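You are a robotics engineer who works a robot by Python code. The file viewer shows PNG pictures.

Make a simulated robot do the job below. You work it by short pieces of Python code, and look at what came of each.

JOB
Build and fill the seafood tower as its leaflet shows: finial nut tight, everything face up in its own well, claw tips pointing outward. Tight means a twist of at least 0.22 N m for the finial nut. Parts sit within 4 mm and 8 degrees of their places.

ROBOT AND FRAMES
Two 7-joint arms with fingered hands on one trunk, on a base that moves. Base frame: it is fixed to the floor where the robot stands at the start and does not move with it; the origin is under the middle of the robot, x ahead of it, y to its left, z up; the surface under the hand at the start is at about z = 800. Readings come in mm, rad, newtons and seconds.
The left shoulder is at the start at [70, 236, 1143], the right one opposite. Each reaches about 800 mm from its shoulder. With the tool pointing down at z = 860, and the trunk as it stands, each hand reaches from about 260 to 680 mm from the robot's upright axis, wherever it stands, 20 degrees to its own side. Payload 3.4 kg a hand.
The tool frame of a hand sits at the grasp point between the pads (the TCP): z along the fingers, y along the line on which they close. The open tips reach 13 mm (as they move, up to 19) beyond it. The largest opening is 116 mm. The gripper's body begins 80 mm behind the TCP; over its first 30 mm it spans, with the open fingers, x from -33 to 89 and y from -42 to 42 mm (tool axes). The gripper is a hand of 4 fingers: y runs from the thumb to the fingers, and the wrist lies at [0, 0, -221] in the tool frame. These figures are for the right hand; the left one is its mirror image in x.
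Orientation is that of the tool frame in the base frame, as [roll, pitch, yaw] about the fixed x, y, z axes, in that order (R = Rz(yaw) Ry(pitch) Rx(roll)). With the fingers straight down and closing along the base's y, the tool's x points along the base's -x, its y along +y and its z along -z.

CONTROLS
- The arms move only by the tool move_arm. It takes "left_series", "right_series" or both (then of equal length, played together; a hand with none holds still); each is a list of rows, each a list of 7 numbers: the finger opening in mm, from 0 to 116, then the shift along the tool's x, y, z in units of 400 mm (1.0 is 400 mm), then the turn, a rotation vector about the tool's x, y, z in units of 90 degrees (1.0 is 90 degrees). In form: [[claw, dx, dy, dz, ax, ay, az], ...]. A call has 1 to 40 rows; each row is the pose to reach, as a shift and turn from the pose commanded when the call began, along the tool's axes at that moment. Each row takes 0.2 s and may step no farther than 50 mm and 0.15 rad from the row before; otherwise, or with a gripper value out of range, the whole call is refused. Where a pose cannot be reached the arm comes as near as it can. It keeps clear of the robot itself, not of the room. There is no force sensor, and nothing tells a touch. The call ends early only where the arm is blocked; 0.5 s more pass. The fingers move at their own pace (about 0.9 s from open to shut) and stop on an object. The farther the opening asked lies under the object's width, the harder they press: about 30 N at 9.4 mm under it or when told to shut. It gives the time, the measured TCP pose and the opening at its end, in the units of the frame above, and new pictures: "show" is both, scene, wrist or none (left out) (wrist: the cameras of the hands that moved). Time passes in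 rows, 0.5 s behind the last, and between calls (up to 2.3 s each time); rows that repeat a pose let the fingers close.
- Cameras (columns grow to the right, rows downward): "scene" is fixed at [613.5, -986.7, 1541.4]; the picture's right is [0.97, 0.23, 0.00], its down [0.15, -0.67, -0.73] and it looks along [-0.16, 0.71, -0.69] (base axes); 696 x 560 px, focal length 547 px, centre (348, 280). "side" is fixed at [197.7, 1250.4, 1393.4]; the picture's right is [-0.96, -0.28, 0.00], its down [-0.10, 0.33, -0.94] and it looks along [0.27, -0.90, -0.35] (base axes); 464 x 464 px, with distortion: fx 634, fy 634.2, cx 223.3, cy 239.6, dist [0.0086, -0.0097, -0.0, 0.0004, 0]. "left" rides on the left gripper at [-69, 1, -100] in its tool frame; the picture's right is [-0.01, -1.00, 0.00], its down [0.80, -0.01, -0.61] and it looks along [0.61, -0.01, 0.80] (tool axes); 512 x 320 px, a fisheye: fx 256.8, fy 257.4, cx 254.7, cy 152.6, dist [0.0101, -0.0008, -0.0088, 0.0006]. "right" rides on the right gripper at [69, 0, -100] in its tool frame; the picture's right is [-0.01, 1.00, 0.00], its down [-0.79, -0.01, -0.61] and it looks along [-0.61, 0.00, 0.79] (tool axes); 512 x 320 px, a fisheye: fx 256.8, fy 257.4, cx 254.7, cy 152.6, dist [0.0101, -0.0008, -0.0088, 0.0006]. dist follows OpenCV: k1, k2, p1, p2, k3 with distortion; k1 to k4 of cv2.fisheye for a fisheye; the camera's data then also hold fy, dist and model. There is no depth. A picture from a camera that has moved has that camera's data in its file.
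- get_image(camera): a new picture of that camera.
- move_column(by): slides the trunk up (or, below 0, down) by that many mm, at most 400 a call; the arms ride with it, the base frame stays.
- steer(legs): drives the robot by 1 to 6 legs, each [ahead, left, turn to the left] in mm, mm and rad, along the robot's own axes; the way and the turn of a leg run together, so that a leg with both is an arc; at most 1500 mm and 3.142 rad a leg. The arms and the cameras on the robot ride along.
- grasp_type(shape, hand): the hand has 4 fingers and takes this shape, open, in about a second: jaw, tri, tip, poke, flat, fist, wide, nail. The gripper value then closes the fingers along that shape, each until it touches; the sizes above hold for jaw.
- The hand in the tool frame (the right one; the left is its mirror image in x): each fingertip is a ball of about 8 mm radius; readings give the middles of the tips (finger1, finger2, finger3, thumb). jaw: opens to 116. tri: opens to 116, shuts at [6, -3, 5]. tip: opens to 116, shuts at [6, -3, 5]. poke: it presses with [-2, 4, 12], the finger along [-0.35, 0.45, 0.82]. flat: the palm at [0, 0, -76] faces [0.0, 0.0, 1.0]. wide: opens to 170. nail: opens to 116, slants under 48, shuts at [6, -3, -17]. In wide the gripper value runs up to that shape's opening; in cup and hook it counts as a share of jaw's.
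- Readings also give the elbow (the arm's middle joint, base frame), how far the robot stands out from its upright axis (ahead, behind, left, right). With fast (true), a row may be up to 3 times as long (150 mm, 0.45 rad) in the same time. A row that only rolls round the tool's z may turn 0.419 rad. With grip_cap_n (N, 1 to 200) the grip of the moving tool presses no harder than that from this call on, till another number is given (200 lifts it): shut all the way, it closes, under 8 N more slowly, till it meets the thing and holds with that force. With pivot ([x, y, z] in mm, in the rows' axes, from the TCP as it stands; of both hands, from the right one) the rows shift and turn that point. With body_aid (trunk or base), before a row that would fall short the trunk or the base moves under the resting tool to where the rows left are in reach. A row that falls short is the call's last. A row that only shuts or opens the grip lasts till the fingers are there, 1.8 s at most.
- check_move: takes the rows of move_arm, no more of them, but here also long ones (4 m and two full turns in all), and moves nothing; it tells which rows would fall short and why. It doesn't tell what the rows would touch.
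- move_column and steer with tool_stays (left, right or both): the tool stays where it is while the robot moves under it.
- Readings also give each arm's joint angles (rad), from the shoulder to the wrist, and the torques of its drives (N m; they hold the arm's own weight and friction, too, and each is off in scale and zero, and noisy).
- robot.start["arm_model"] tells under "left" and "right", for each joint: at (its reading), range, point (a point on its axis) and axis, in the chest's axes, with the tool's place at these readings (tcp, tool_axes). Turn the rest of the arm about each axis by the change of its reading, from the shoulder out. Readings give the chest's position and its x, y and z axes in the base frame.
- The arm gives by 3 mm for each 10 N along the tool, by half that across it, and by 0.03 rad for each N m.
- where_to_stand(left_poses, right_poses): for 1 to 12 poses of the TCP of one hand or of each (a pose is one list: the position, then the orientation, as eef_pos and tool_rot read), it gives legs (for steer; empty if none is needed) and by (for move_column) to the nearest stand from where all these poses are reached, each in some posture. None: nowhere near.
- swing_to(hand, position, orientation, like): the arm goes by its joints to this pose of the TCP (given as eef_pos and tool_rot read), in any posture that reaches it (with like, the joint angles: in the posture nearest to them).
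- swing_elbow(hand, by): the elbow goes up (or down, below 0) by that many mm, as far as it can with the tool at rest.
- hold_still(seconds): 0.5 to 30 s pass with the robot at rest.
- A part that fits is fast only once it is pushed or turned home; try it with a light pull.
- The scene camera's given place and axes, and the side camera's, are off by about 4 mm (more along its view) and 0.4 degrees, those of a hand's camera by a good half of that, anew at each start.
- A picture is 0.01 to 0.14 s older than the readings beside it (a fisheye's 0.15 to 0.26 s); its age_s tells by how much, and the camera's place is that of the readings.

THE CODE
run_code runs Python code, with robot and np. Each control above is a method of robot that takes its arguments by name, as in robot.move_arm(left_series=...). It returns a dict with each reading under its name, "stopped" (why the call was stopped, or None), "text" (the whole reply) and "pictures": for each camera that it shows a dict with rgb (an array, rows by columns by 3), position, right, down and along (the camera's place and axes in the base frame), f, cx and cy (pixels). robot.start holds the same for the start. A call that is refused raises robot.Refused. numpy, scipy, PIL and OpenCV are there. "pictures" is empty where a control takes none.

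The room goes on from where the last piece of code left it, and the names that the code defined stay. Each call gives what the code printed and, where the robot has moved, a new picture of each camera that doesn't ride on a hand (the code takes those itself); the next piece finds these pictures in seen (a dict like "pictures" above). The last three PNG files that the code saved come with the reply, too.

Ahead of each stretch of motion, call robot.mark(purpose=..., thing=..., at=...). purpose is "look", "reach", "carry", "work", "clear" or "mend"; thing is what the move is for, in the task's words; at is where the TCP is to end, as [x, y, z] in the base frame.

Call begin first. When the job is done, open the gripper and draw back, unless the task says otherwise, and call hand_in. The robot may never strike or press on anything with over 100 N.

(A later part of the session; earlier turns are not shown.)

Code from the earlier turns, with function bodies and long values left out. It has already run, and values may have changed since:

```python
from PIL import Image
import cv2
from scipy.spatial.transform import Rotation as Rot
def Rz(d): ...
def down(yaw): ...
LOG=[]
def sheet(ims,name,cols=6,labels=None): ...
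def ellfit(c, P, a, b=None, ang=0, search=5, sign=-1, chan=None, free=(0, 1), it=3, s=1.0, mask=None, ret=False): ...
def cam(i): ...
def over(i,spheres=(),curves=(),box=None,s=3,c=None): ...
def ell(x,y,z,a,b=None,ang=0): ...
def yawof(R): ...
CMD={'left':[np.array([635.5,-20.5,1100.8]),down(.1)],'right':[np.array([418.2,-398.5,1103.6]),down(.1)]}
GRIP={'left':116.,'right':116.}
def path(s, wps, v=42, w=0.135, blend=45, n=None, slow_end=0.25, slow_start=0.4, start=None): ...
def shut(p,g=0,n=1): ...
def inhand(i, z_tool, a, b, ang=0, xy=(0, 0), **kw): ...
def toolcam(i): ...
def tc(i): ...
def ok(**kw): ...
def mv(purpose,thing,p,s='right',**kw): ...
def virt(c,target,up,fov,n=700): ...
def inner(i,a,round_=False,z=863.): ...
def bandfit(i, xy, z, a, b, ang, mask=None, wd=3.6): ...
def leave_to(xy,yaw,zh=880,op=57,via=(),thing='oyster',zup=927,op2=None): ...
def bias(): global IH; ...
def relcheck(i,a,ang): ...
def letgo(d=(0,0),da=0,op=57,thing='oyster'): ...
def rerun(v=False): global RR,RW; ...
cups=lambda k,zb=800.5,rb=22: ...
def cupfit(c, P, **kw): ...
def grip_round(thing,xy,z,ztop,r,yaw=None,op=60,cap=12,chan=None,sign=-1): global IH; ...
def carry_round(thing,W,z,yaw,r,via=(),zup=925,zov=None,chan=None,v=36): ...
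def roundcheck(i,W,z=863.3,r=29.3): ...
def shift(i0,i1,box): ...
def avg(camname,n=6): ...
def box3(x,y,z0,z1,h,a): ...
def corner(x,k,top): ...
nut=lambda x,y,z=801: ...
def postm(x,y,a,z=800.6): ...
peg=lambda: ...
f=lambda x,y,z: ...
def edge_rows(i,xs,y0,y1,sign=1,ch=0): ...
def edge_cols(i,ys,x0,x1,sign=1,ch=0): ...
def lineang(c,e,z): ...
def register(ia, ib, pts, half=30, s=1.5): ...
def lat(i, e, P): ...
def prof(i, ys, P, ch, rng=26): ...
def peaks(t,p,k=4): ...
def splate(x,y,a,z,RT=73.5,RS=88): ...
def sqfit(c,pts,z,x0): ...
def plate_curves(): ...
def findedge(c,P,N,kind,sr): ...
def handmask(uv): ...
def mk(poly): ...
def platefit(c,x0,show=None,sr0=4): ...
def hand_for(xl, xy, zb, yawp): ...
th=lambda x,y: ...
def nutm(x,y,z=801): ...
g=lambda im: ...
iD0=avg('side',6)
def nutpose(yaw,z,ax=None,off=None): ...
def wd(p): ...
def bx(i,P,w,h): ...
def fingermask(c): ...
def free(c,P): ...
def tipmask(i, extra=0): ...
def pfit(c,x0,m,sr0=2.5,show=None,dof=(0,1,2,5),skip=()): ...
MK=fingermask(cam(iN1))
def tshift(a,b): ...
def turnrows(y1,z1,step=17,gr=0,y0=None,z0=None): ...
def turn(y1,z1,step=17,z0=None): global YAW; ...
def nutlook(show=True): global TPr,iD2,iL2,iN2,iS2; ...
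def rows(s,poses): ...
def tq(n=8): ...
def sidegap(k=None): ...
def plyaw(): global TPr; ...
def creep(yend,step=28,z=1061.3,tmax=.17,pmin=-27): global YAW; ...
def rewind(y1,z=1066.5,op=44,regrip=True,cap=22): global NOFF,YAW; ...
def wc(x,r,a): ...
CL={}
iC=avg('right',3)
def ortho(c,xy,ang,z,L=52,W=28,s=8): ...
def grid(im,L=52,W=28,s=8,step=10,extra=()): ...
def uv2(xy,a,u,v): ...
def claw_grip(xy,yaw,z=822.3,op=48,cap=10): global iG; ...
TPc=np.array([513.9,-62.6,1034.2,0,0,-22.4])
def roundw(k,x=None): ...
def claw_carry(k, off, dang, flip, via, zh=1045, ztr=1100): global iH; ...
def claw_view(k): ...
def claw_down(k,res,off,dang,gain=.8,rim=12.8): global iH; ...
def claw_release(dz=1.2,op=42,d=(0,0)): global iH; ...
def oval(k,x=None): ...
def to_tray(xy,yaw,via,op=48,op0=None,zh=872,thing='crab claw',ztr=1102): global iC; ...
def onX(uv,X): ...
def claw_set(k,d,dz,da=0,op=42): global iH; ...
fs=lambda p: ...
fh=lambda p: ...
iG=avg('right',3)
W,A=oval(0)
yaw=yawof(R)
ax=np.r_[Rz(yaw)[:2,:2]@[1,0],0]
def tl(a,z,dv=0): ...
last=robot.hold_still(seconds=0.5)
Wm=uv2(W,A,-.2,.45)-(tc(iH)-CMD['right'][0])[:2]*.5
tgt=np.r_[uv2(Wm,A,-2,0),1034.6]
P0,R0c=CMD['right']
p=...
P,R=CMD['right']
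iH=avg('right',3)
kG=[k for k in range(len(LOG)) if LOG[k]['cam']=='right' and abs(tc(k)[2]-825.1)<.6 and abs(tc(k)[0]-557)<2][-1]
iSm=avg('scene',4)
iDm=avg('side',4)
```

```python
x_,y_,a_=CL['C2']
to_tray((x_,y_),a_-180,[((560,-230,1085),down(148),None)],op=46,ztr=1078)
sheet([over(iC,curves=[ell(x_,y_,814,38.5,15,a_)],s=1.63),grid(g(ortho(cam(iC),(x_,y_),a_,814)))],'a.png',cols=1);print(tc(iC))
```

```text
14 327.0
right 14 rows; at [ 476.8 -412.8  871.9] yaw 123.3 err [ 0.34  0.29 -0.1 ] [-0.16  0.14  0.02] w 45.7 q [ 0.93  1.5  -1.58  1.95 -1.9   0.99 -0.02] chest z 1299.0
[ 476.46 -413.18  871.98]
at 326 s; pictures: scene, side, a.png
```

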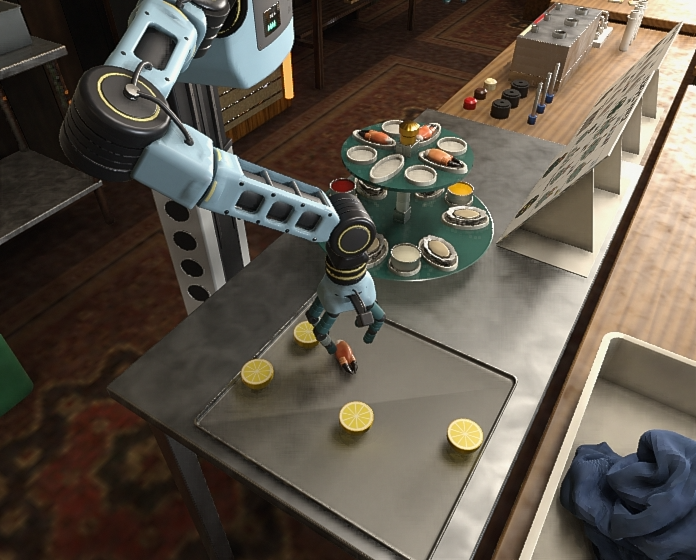

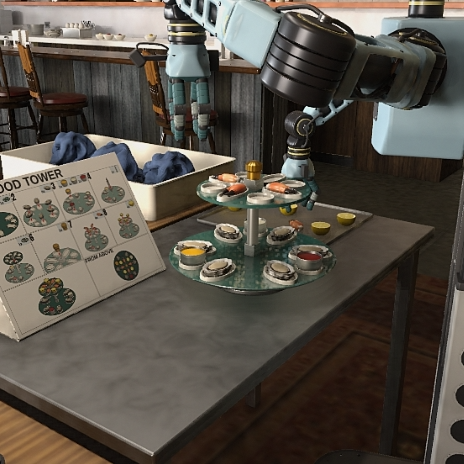

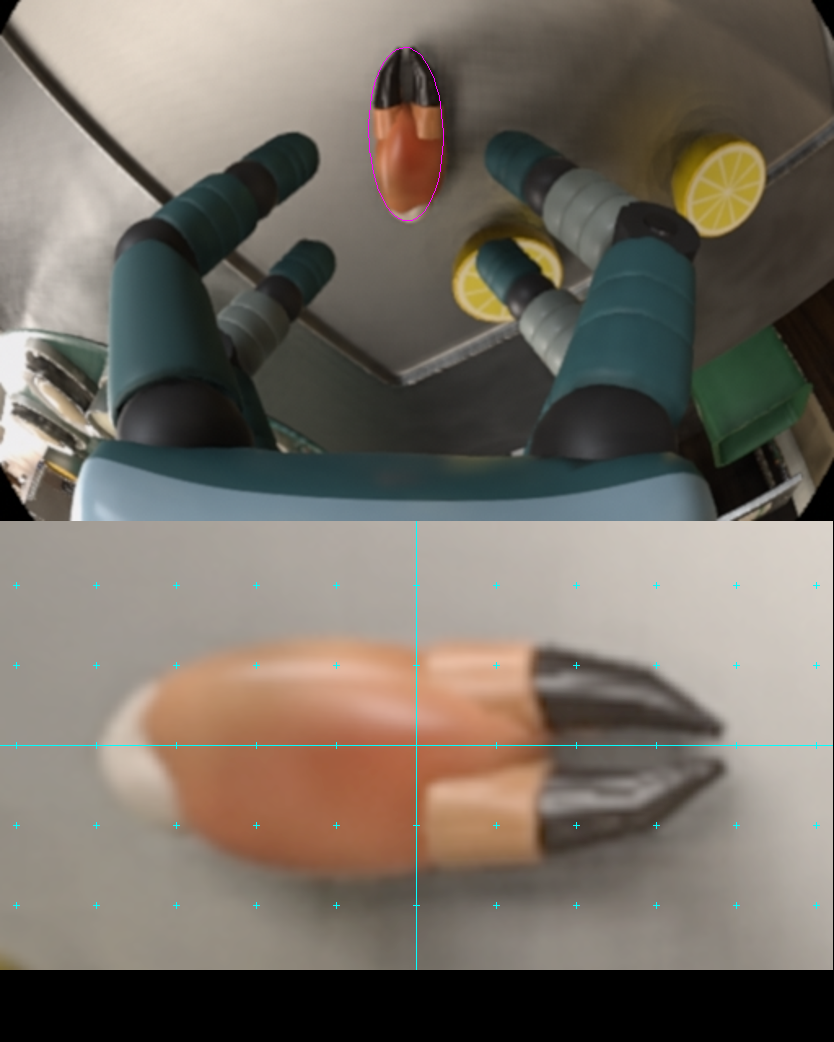

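```python
xy=uv2((x_,y_),a_,-.4-1.8,-1.3)-(tc(iC)-CMD['right'][0])[:2]*.4
ZT=claw_grip(xy,a_+1.1-180,z=822.0,op=46,cap=10)
```

```text
right 5 rows; at [ 473.6 -411.   822.2] yaw 124.5 err [-0.57  0.92  0.2 ] [-0.23  0.23  0.12] w 21.1 q [ 0.93  1.38 -1.72  1.82 -1.95  0.87 -0.01] chest z 1299.5
[[19.3, 20.3, 5.1], [-18.4, 18.9, 3.9], [-18.2, -17.3, 4.0], [18.9, -18.2, 3.8]] [ 473.98 -410.96  821.95]
at 329 s; pictures: scene, side, a.png
```

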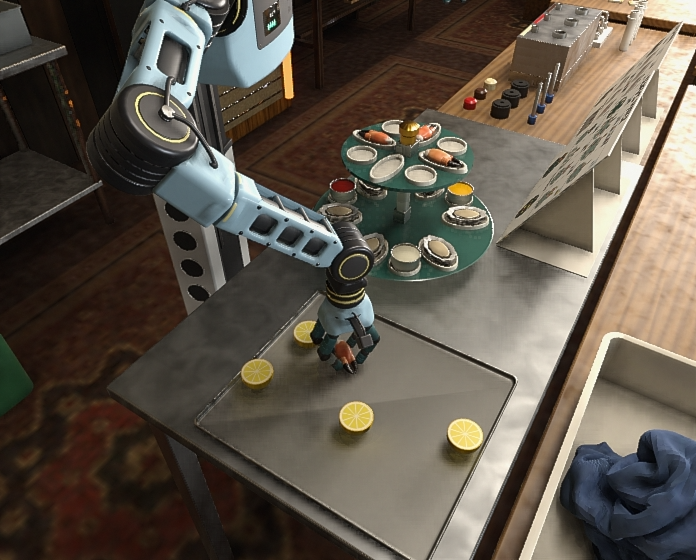

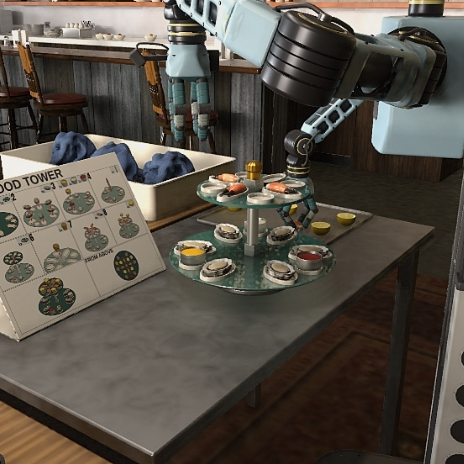

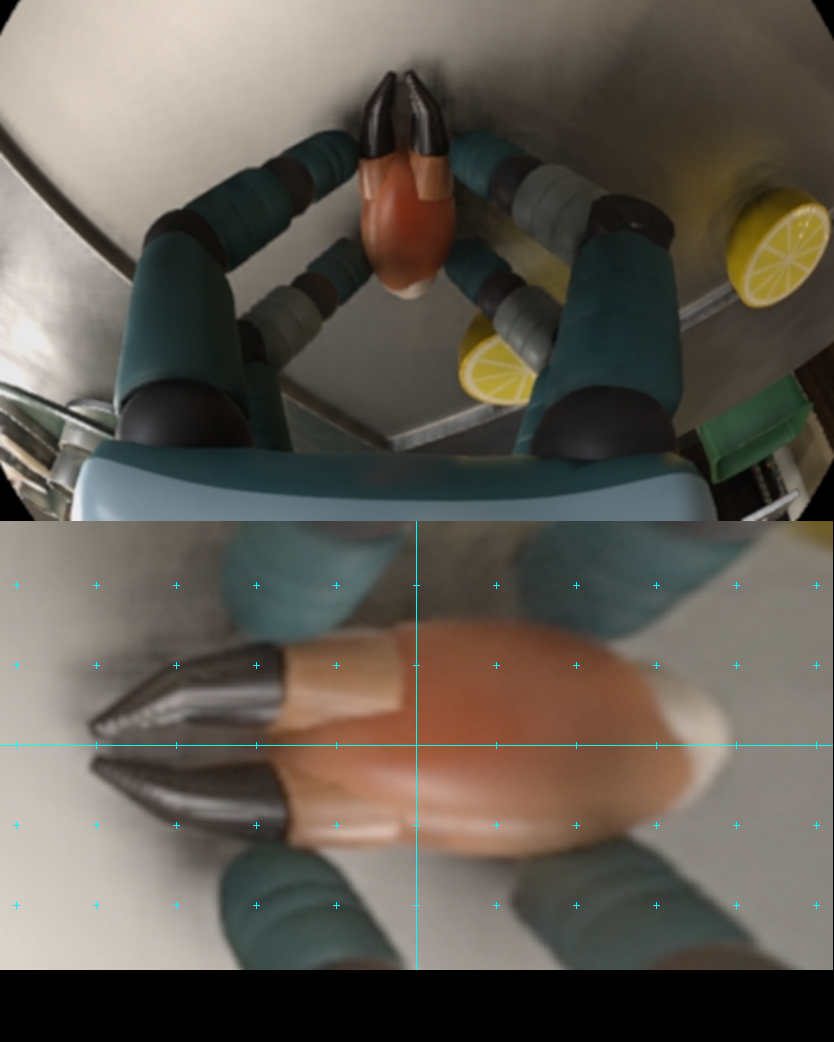

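```python
OFF=(-2.2,.6);DA=1.0
res=claw_carry(3,OFF,DA,True,[((488,-290,1066),down(88),0)],zh=1044,ztr=1078)
sheet([over(iH,s=1.63,curves=splate(TPc[0],TPc[1],TPc[5],1034.2)),grid(g(ortho(toolcam(iH),(0,0),0,-ZT))),grid(g(ortho(toolcam(iH),(0,0),0,1019.7-tc(iH)[2],L=60)),L=60)],'a.png',cols=2)
```

```text
281.0 15
right 15 rows; at [ 488.4 -130.1 1043.7] yaw 67.4 err [ 0.42 -0.31 -0.3 ] [ 0.3  -0.16 -0.04] w 20.2 q [ 1.3   0.8  -1.43  2.25 -1.76  1.64  1.82] chest z 1302.5
[[19.3, 20.3, 5.1], [-19.4, 15.7, 3.7], [-19.4, -13.8, 2.4], [18.9, -18.2, 3.8]] [ 488.04 -130.16 1043.83]
plate pose [ 72.15   1.48 -10.26   0.     0.   -88.58] n 46 med 0.29 sd [0.07 0.09 0.2  0.08]
well in hand [-2.03 -0.36] 1.4186153686728176 rim below tcp 24.8
at 333 s; pictures: scene, side, b.png, a.png
```

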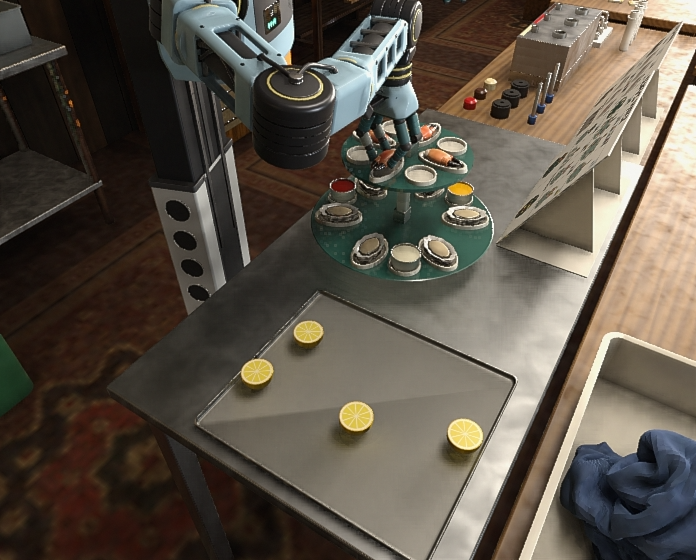

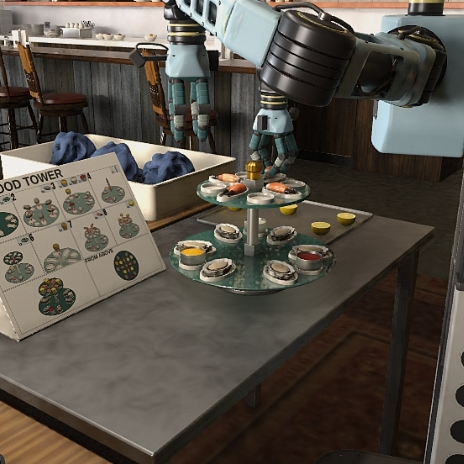

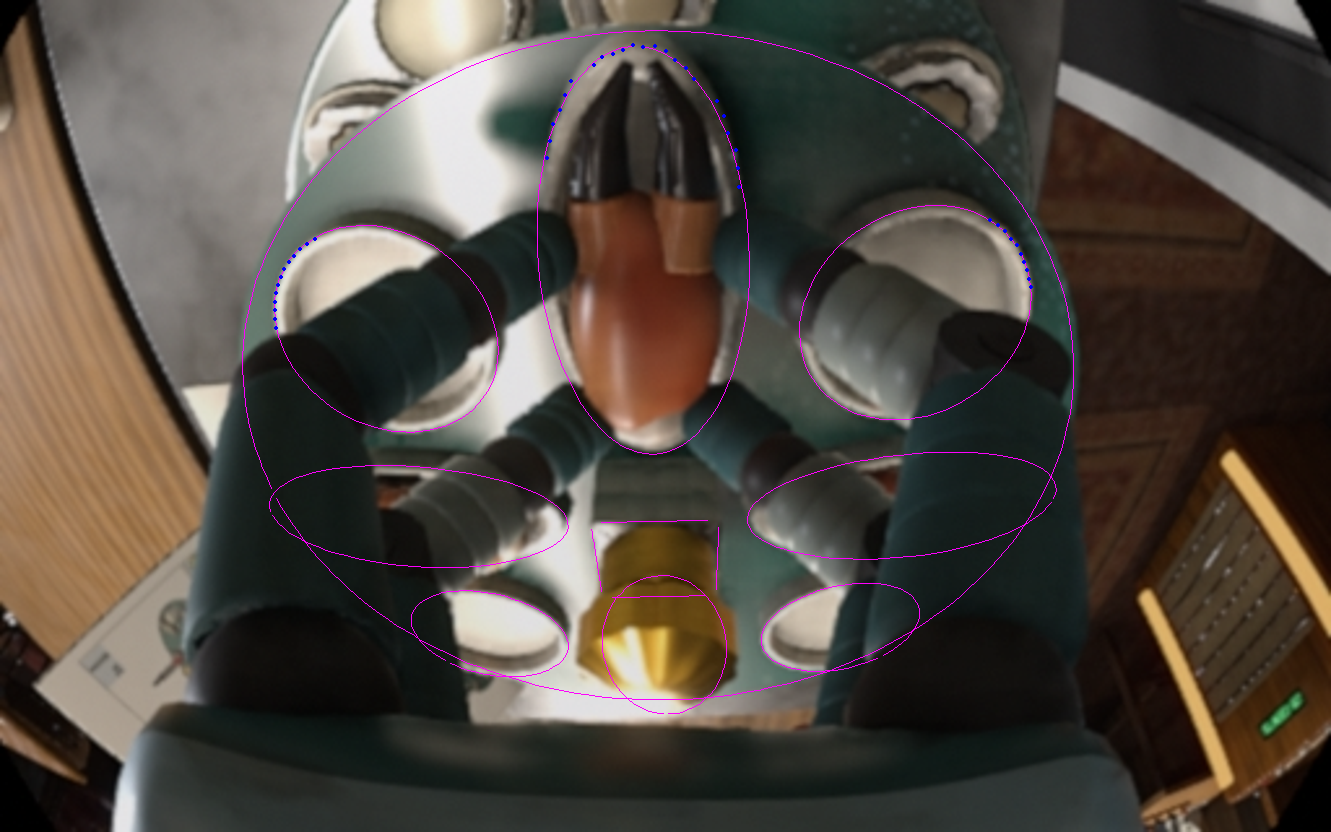

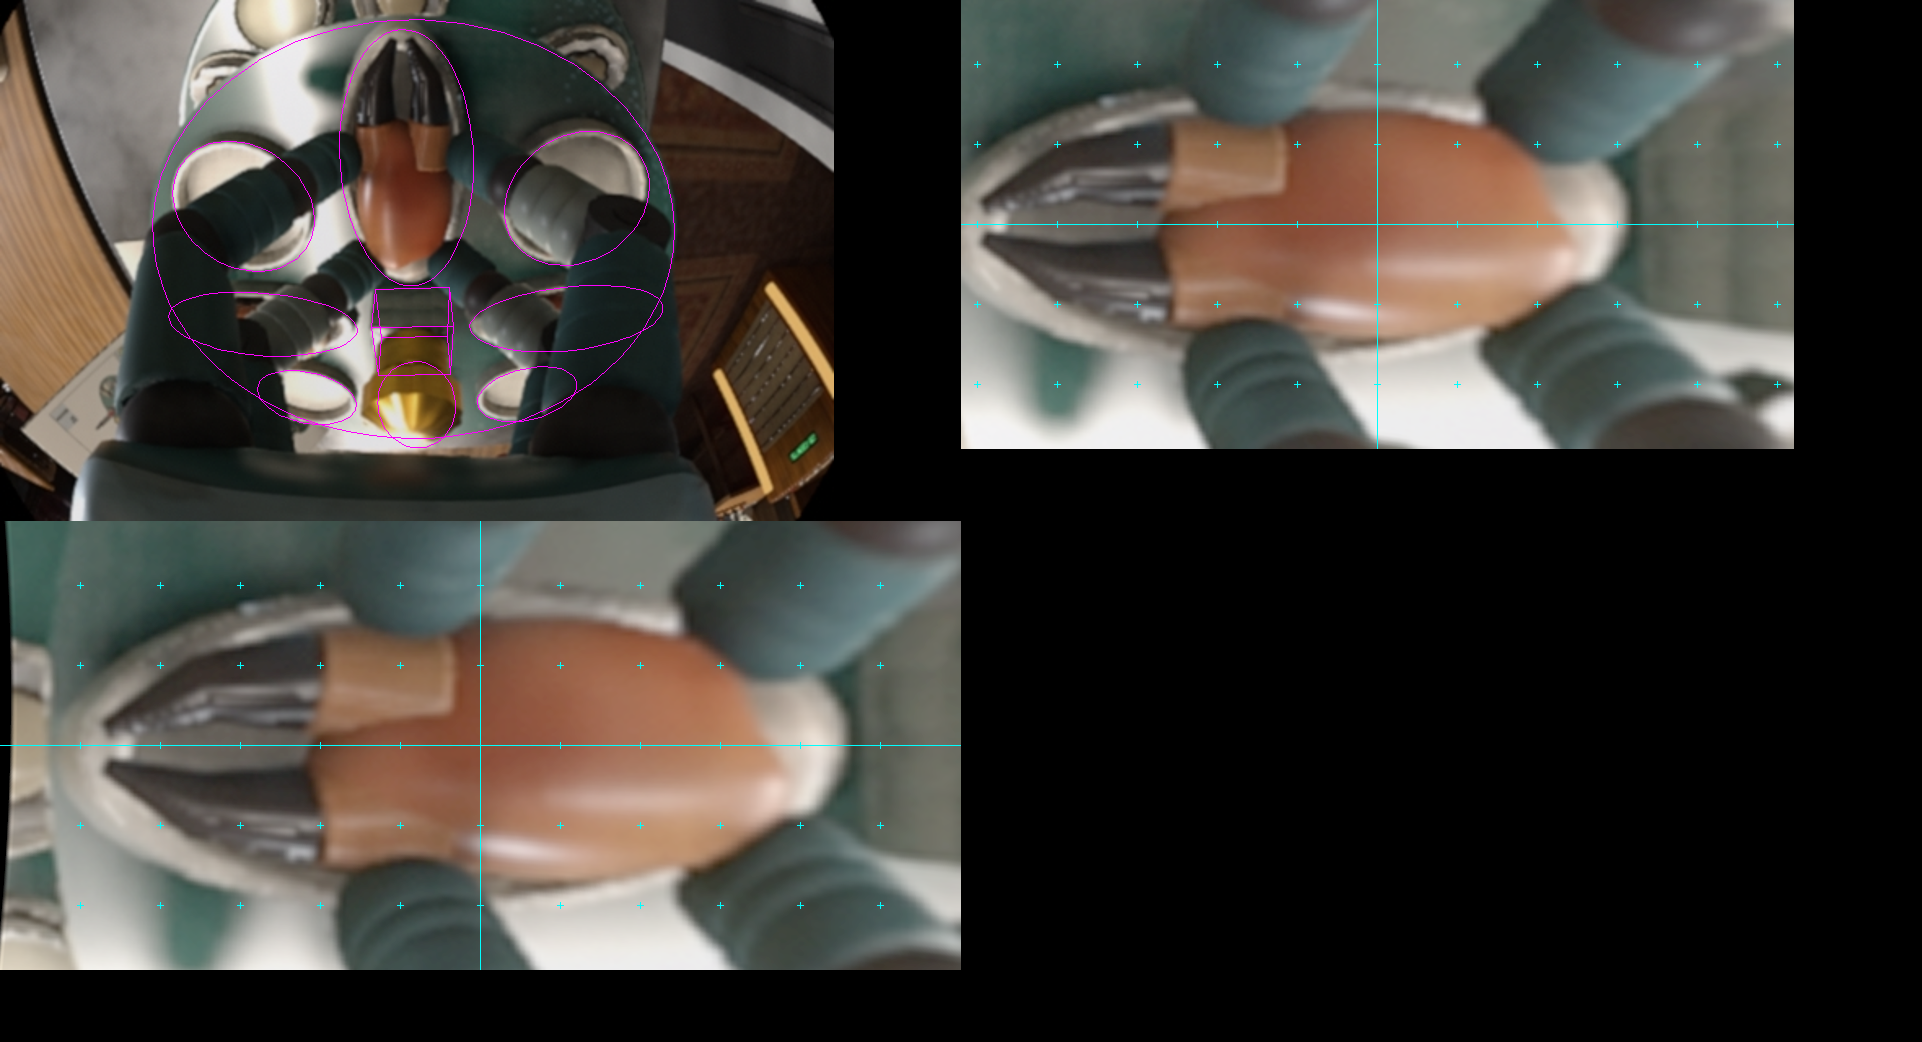

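```python
iOld=iH;iH=avg('right',2);iSm=avg('scene',4)
print(shift(iOld,iH,(220,20,280,110)))
sheet([grid(g(ortho(toolcam(iH),(0,0),0,-ZT,L=60)),L=60),g(over(iSm,box=(355,130,420,190),s=10))],'a.png',cols=2)
```

```text
(array([-0., -0.], dtype=float32), 1.0)
at 333 s; pictures: a.png
```

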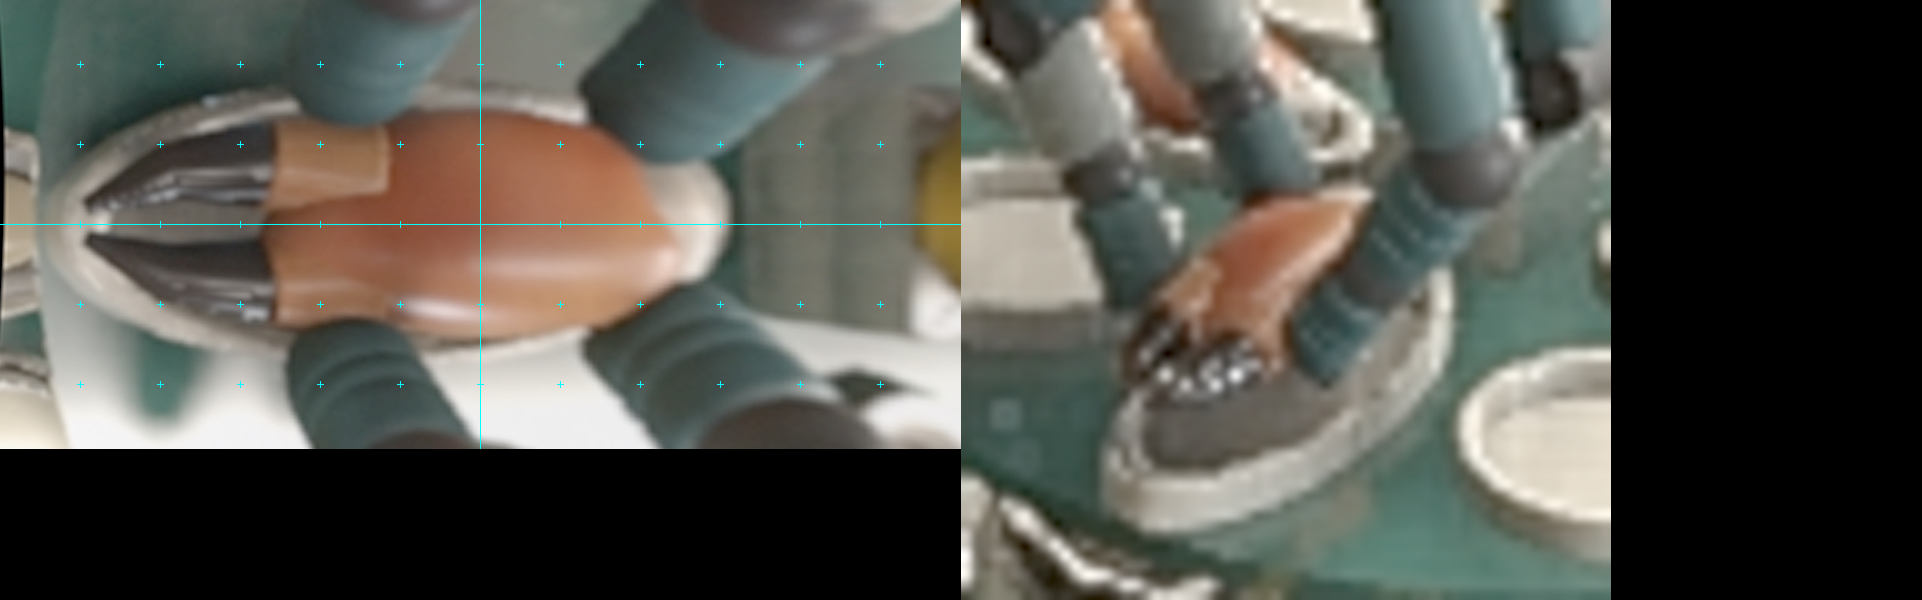

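```python
P,R=CMD['right'];yaw=yawof(R);d=Rz(yaw)[:2,:2]@np.array([9.6,-.5]);R2=Rz(.8)@R;z=P[2]-10.7
p=[(np.r_[P[:2]+d*.75,P[2]-3],R2,0),(np.r_[P[:2]+d,z+2],R2,0),(np.r_[P[:2]+d,z],R2,0),(np.r_[P[:2]+d,z],R2,42)]
mv('carry','crab claw',p)
iH=avg('right',3);print(last['right_fingertips'],tc(iH));iSm=avg('scene',4)
sheet([over(iH,s=1.63,curves=splate(TPc[0],TPc[1],TPc[5],1034.2)),grid(g(ortho(toolcam(iH),(-12,0),180,-11))),g(over(iSm,box=(355,130,420,190),s=8))],'a.png',cols=2)
```

```text
right 4 rows; at [ 491.6 -121.7 1033.6] yaw 68.2 err [-0.54 -0.58  0.3 ] [ 0.12 -0.01  0.02] w 42.7 q [ 1.29  0.76 -1.45  2.21 -1.78  1.63  1.81] chest z 1302.5
[[19.2, 29.1, 5.1], [-19.1, 29.6, 3.5], [-19.0, -29.0, 5.2], [18.8, -29.5, 4.5]] [ 491.34 -121.22 1033.54]
at 335 s; pictures: scene, side, a.png
```

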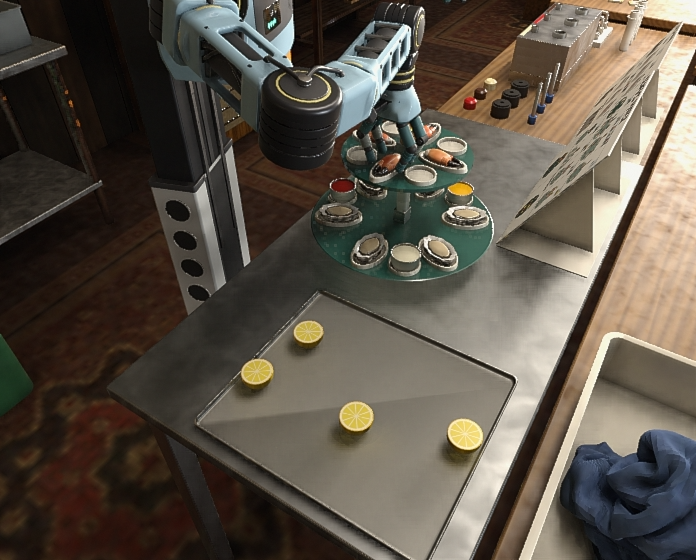

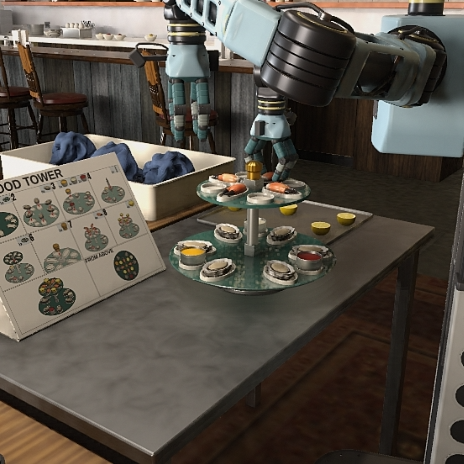

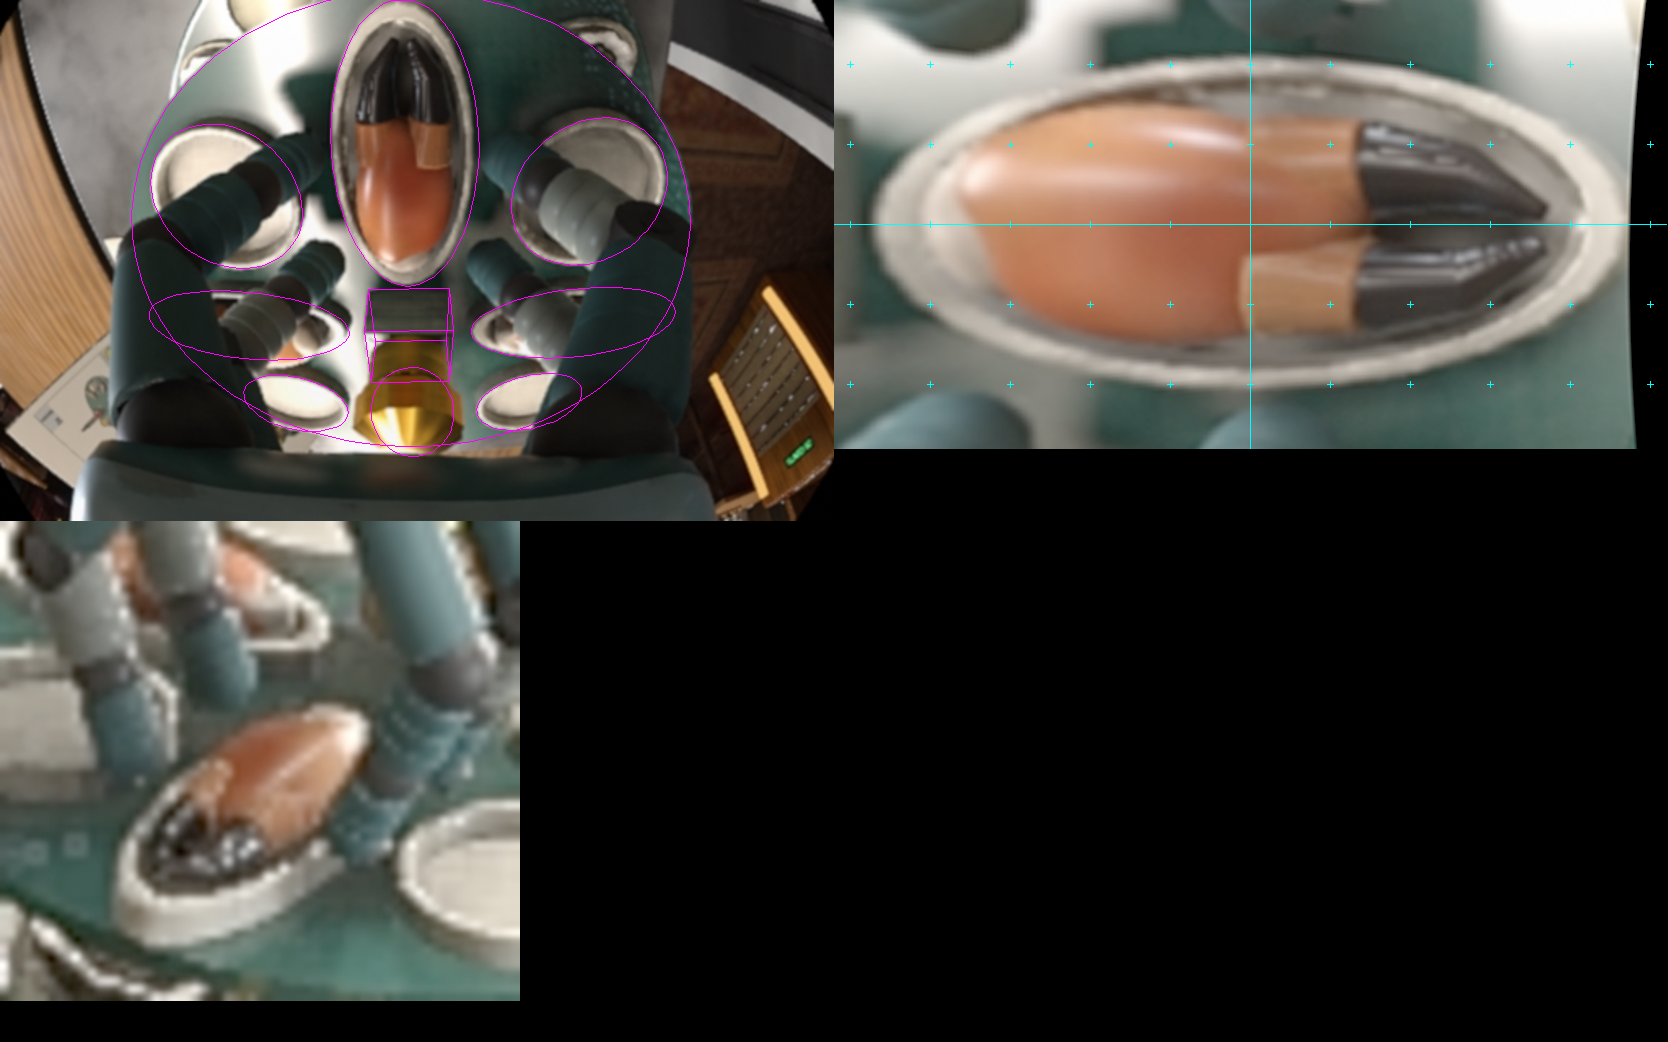

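```python
LM={'l1':(402.5,-386.8),'l2':(345,-488),'l3':(520,-533.8),'l4':(682.4,-527.9)}
iSm=avg('scene',6);iDm=avg('side',6)
for n in LM:
    par,e=ellfit(cam(iSm),(*LM[n],830),26,search=3,free=(0,1,2),chan=(.6,.6,-.2));print(n,par,e)
def lem(x,y,zt=830):return [ell(x,y,zt-d,np.sqrt(26**2-d*d)) for d in (0,6,12,18,24)]
ims=[]
for n,ii in (('l1',iD0),('l2',iD0),('l3',iSm),('l4',iSm)):
    B=bx(ii,(*LM[n],817),16 if ii==iD0 else 24,12 if ii==iD0 else 22);s_=14 if ii==iD0 else 9
    ims+=[g(over(ii,box=B,s=s_)),g(over(ii,box=B,s=s_,curves=lem(*LM[n])))]
sheet(ims,'a.png',cols=4)
k=iG;B=bx(k,(*LM['l2'],818),45,45)
sheet([g(over(k,box=B,s=7)),g(over(k,box=B,s=7,curves=lem(*LM['l2'])))],'b.png',cols=2)
```

```text
l1 [ 402.82 -387.06   25.61   25.61    0.  ] 0.11284645706322513
l2 [ 345.05 -487.63   25.78   25.78    0.  ] 0.12206662451668451
l3 [ 520.03 -533.67   25.72   25.72    0.  ] 0.10692392261376703
l4 [ 682.17 -527.85   25.68   25.68    0.  ] 0.10550443440158003
at 335 s; pictures: a.png, b.png
```

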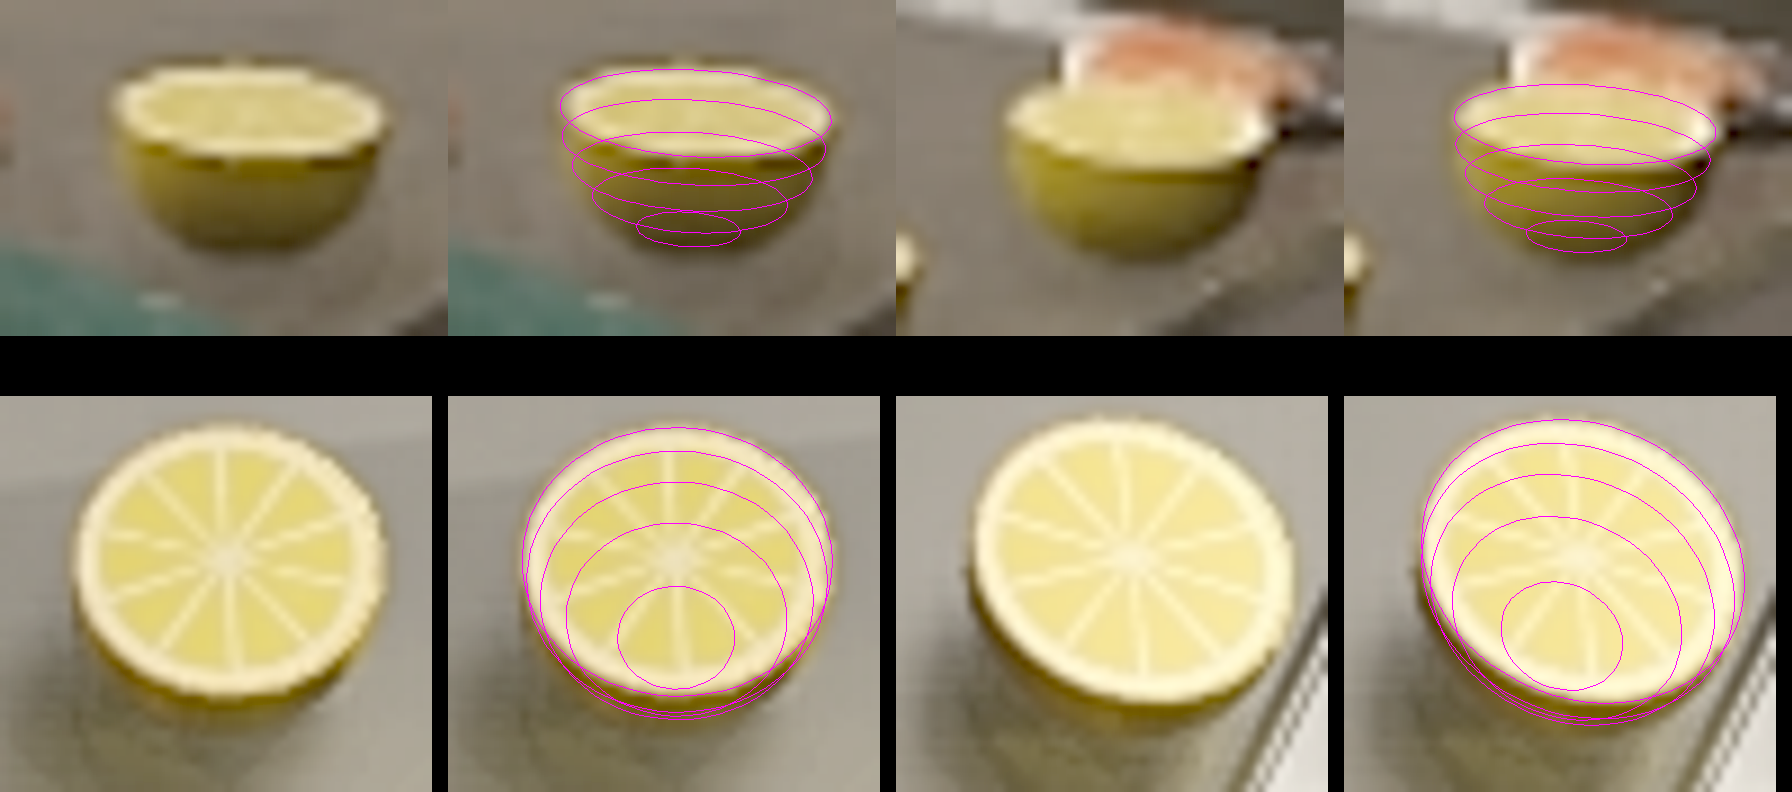

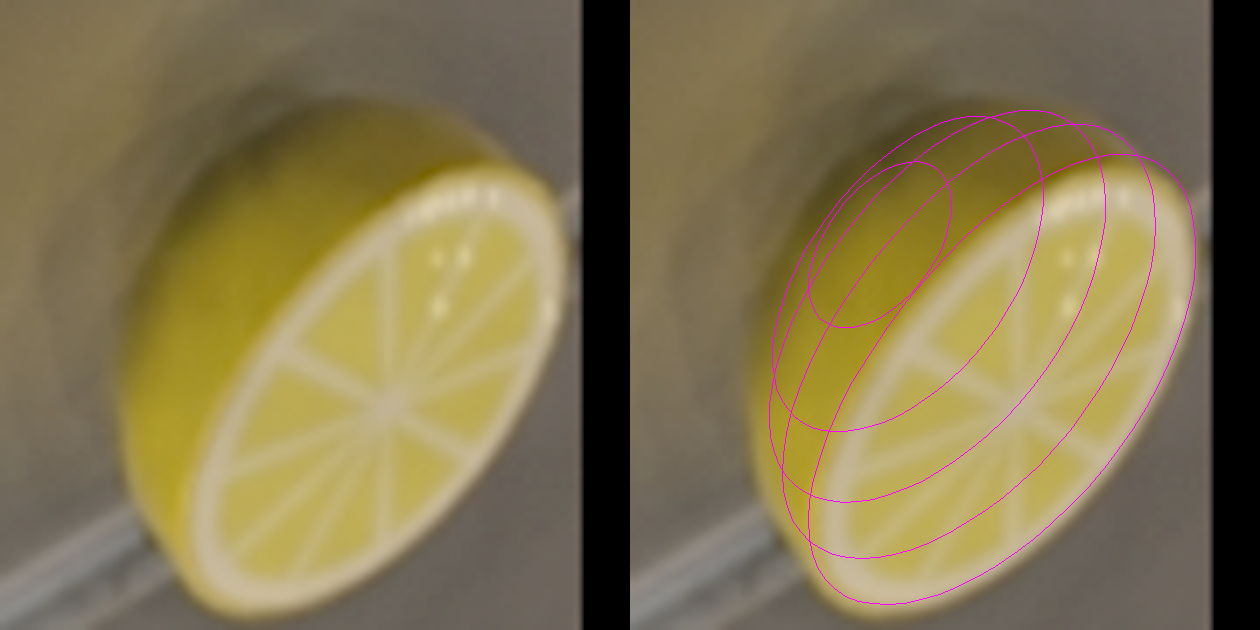

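```python
LM={'l1':(402.8,-387.0),'l2':(345,-487.8),'l3':(520,-533.7),'l4':(682.2,-527.9)}
LY=68.4
def lem_inhand(i,zt_):
    par,q=inhand(i,zt_,26,26,search=3.5,free=(0,1,2),chan=(.5,.5,-.3));print('lemon in hand',par[:3],round(q,2));return par
def lem_fetch(n,via,z=830.2,ztr=1078,op=58,cap=8):
    global iG,LZ,LP
    P0=CMD['right'][0];xy=LM[n]
    p=path('right',[((*P0[:2],ztr+8),None,GRIP['right'])]+list(via)+[((*xy,905),down(LY),op),((*xy,z),None,op)],blend=40,slow_start=.3,slow_end=.14,v=42,w=.13)
    print(len(p),wd(p).min())
    mv('reach','lemon half',shut(p),grip_cap_n=cap)
    iG=avg('right',2);print(last['right_fingertips'],tc(iG));LZ=tc(iG)[2]-830
    LP=lem_inhand(iG,LZ)
    Image.fromarray(over(iG,curves=[ell(LP[0],LP[1],-LZ,LP[2])],c=toolcam(iG),s=2)).save('a.png')
lem_fetch('l1',[((480,-260,1075),down(LY),None),((450,-360,975),None,56)],ztr=1072)
```

```text
15 268.0
right 16 rows; at [ 402.6 -387.   829.6] yaw 68.2 err [-0.2  0.  -0.6] [ 0.16  0.1  -0.18] w 34.0 q [ 0.77  1.52 -1.69  2.08 -2.17  0.82  1.18] chest z 1302.4
[[19.7, 24.5, 5.1], [-19.5, 25.1, 4.2], [-18.5, -24.3, 4.4], [19.4, -24.0, 4.2]] [ 402.25 -386.62  829.61]
lemon in hand [ 1.73  0.13 25.68] 0.27
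at 340 s; pictures: scene, side, a.png
```

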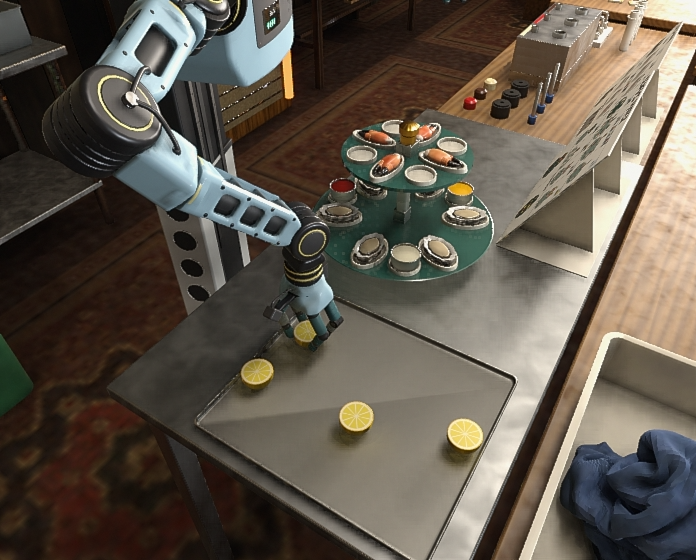

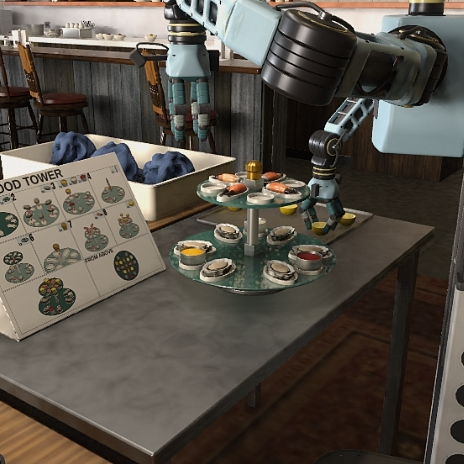

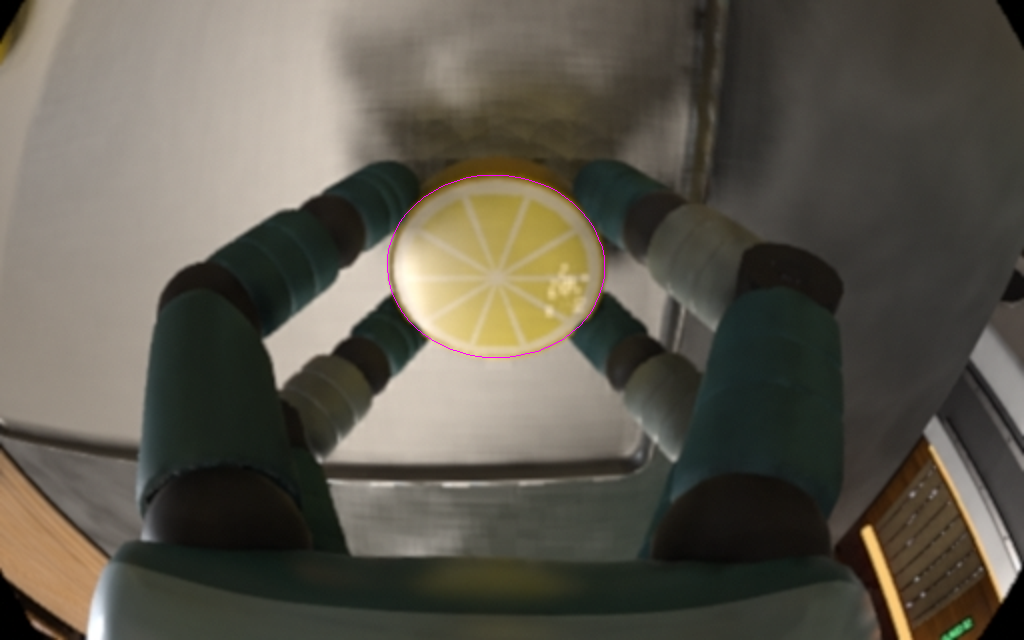

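```python
def lem_view(k,show=True):
    c=toolcam(iH);P,R=LOG[iH]['tcp'];yaw=yawof(R)
    o=(TPc[:2]-P[:2])@Rz(yaw)[:2,:2]
    try:x=pfit(c,[*o,TPc[2]-P[2],0,0,TPc[5]-yaw],MK2,sr0=3,show='b.png')
    except Exception as e:print('fit failed',e);x=np.array([*o,TPc[2]-P[2],0,0,TPc[5]-yaw])
    W=roundw(k,x);print('well in hand',W,'by model',(roundw(k)-P[:2])@Rz(yaw)[:2,:2],'rim below tcp %.1f'%(-x[2]+14.5))
    return W,-x[2]+14.5
MK2=MK.copy();cv2.circle(MK2,(248,130),58,1,-1)
def lem_carry(k,via,zh=1052,ztr=1112,off=(.6,.1)):
    global iH
    W=roundw(k);xy=W-Rz(LY)[:2,:2]@np.array(off);p0=CMD['right'][0]
    p=path('right',[((p0[0],p0[1],880),None,0)]+list(via)+[((*xy,ztr),down(LY),0),((*xy,zh),None,0)],slow_start=.22,slow_end=.12,blend=38,v=42,w=.125)
    print(wd(p).min(),len(p))
    mv('carry','lemon half',p)
    iH=avg('right',2);print(last['right_fingertips'],tc(iH));lem_inhand(iH,LZ)
    return lem_view(k)
res=lem_carry(1,[((470,-335,1015),None,0),((472,-235,1112),None,0)])
```

```text
264.0 19
right 19 rows; at [ 479.8   19.3 1051.6] yaw 68.2 err [ 0.98  1.73 -0.4 ] [ 0.12 -0.01 -0.18] w 34.5 q [ 1.4   0.24 -1.51  1.92 -1.72  1.64  2.05] chest z 1300.7
[[19.1, 24.8, 4.0], [-18.9, 25.6, 3.9], [-19.3, -24.1, 3.9], [19.4, -24.0, 4.2]] [ 479.25   18.09 1052.14]
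lemon in hand [ 2.07 -0.42 25.82] 0.34
plate pose [-63.54 -62.36 -16.67   0.     0.   -89.21] n 102 med 0.36 sd [0.06 0.11 0.15 0.04]
well in hand [-2.17  0.72] by model [-0.04  0.31] rim below tcp 31.2
at 345 s; pictures: scene, side, b.png
```

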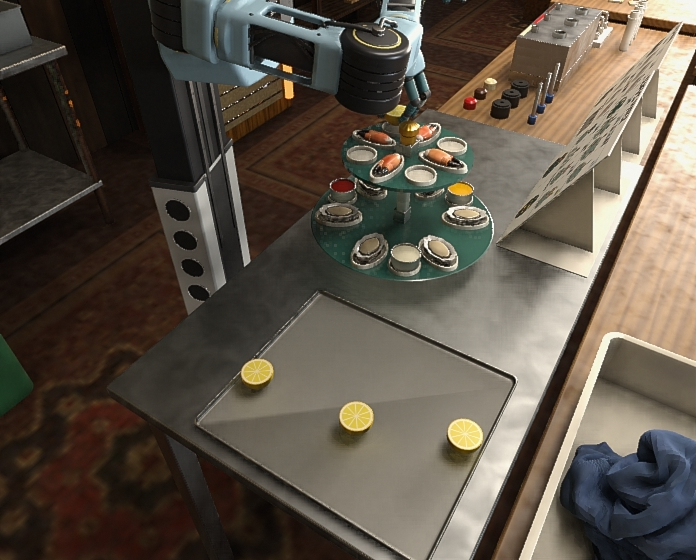

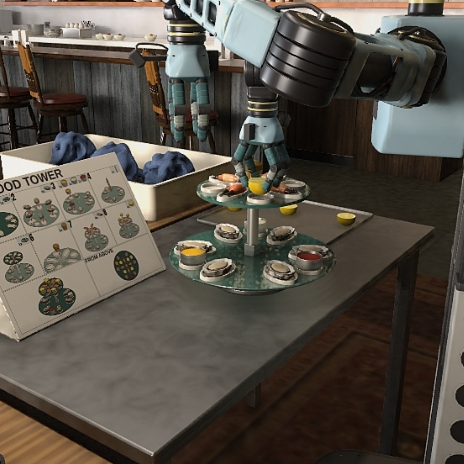

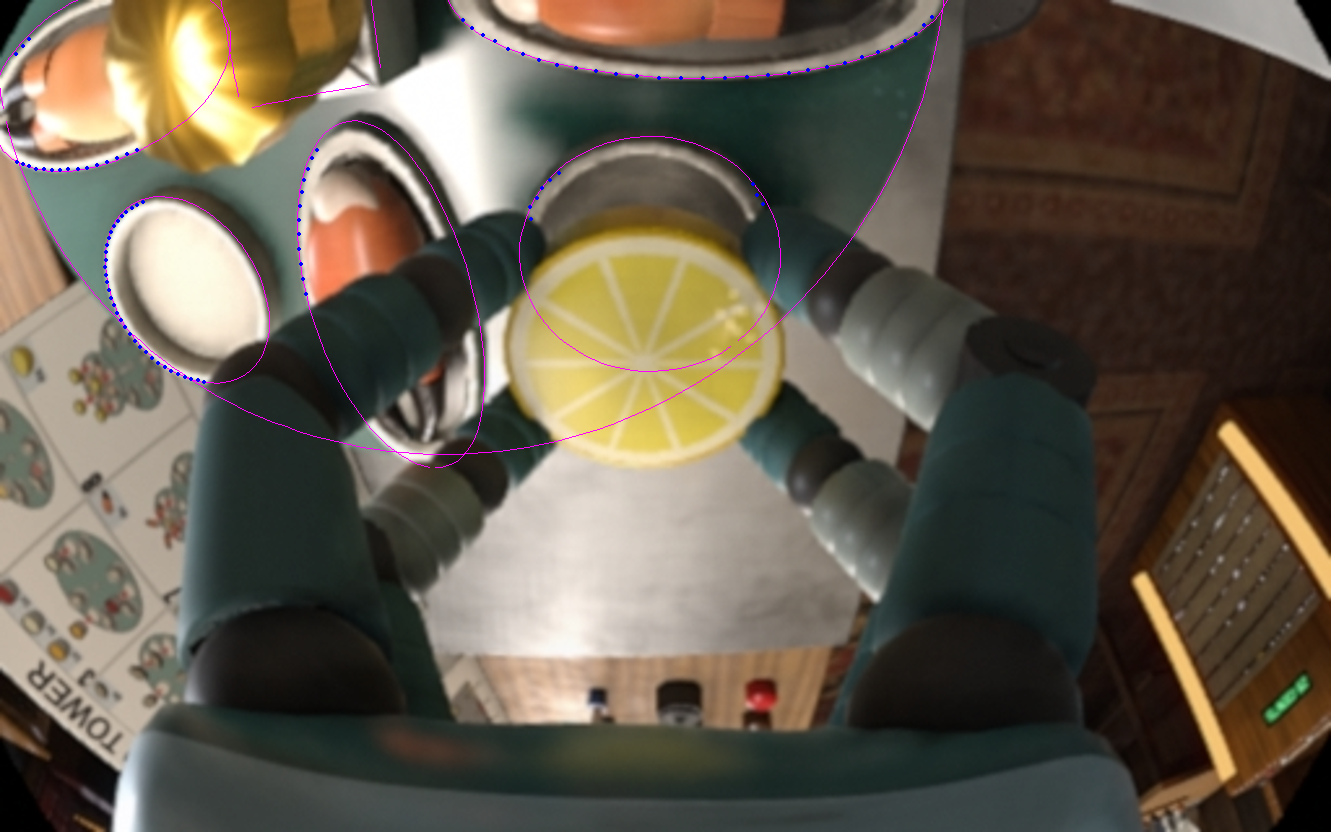

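```python
def lem_down(k,d,z=1038.3):
    global iH
    P,R=CMD['right'];yaw=yawof(R);d=Rz(yaw)[:2,:2]@np.array(d)
    p=[(np.r_[P[:2]+d*.8,(P[2]+z)/2-1],R,0),(np.r_[P[:2]+d,z+1],R,0),(np.r_[P[:2]+d,z],R,0)]
    mv('carry','lemon half',p)
    iH=avg('right',2);print(last['right_fingertips'],tc(iH),last['right_joint torques']);lem_inhand(iH,LZ)
    return lem_view(k)
res=lem_down(1,(-.9,.8))
```

```text
right 3 rows; at [ 478.1   17.3 1037.1] yaw 68.2 err [ 0.35  0.27 -1.2 ] [ 0.01  0.03 -0.18] w 34.5 q [ 1.38  0.25 -1.54  1.92 -1.75  1.62  2.05] chest z 1300.7
[[19.1, 24.8, 4.0], [-18.9, 25.6, 3.9], [-19.3, -24.1, 3.9], [19.4, -24.0, 4.2]] [ 477.29   16.95 1037.68] [10.13, 0.22, 6.07, 1.18, -0.03, -0.04, 0.03]
lemon in hand [ 2.09 -0.28 25.83] 0.28
plate pose [-61.51 -62.62  -3.92   0.     0.   -89.07] n 92 med 0.29 sd [0.07 0.14 0.17 0.06]
well in hand [-0.31  0.61] by model [ 1.74 -1.1 ] rim below tcp 18.4
at 346 s; pictures: scene, side, b.png
```

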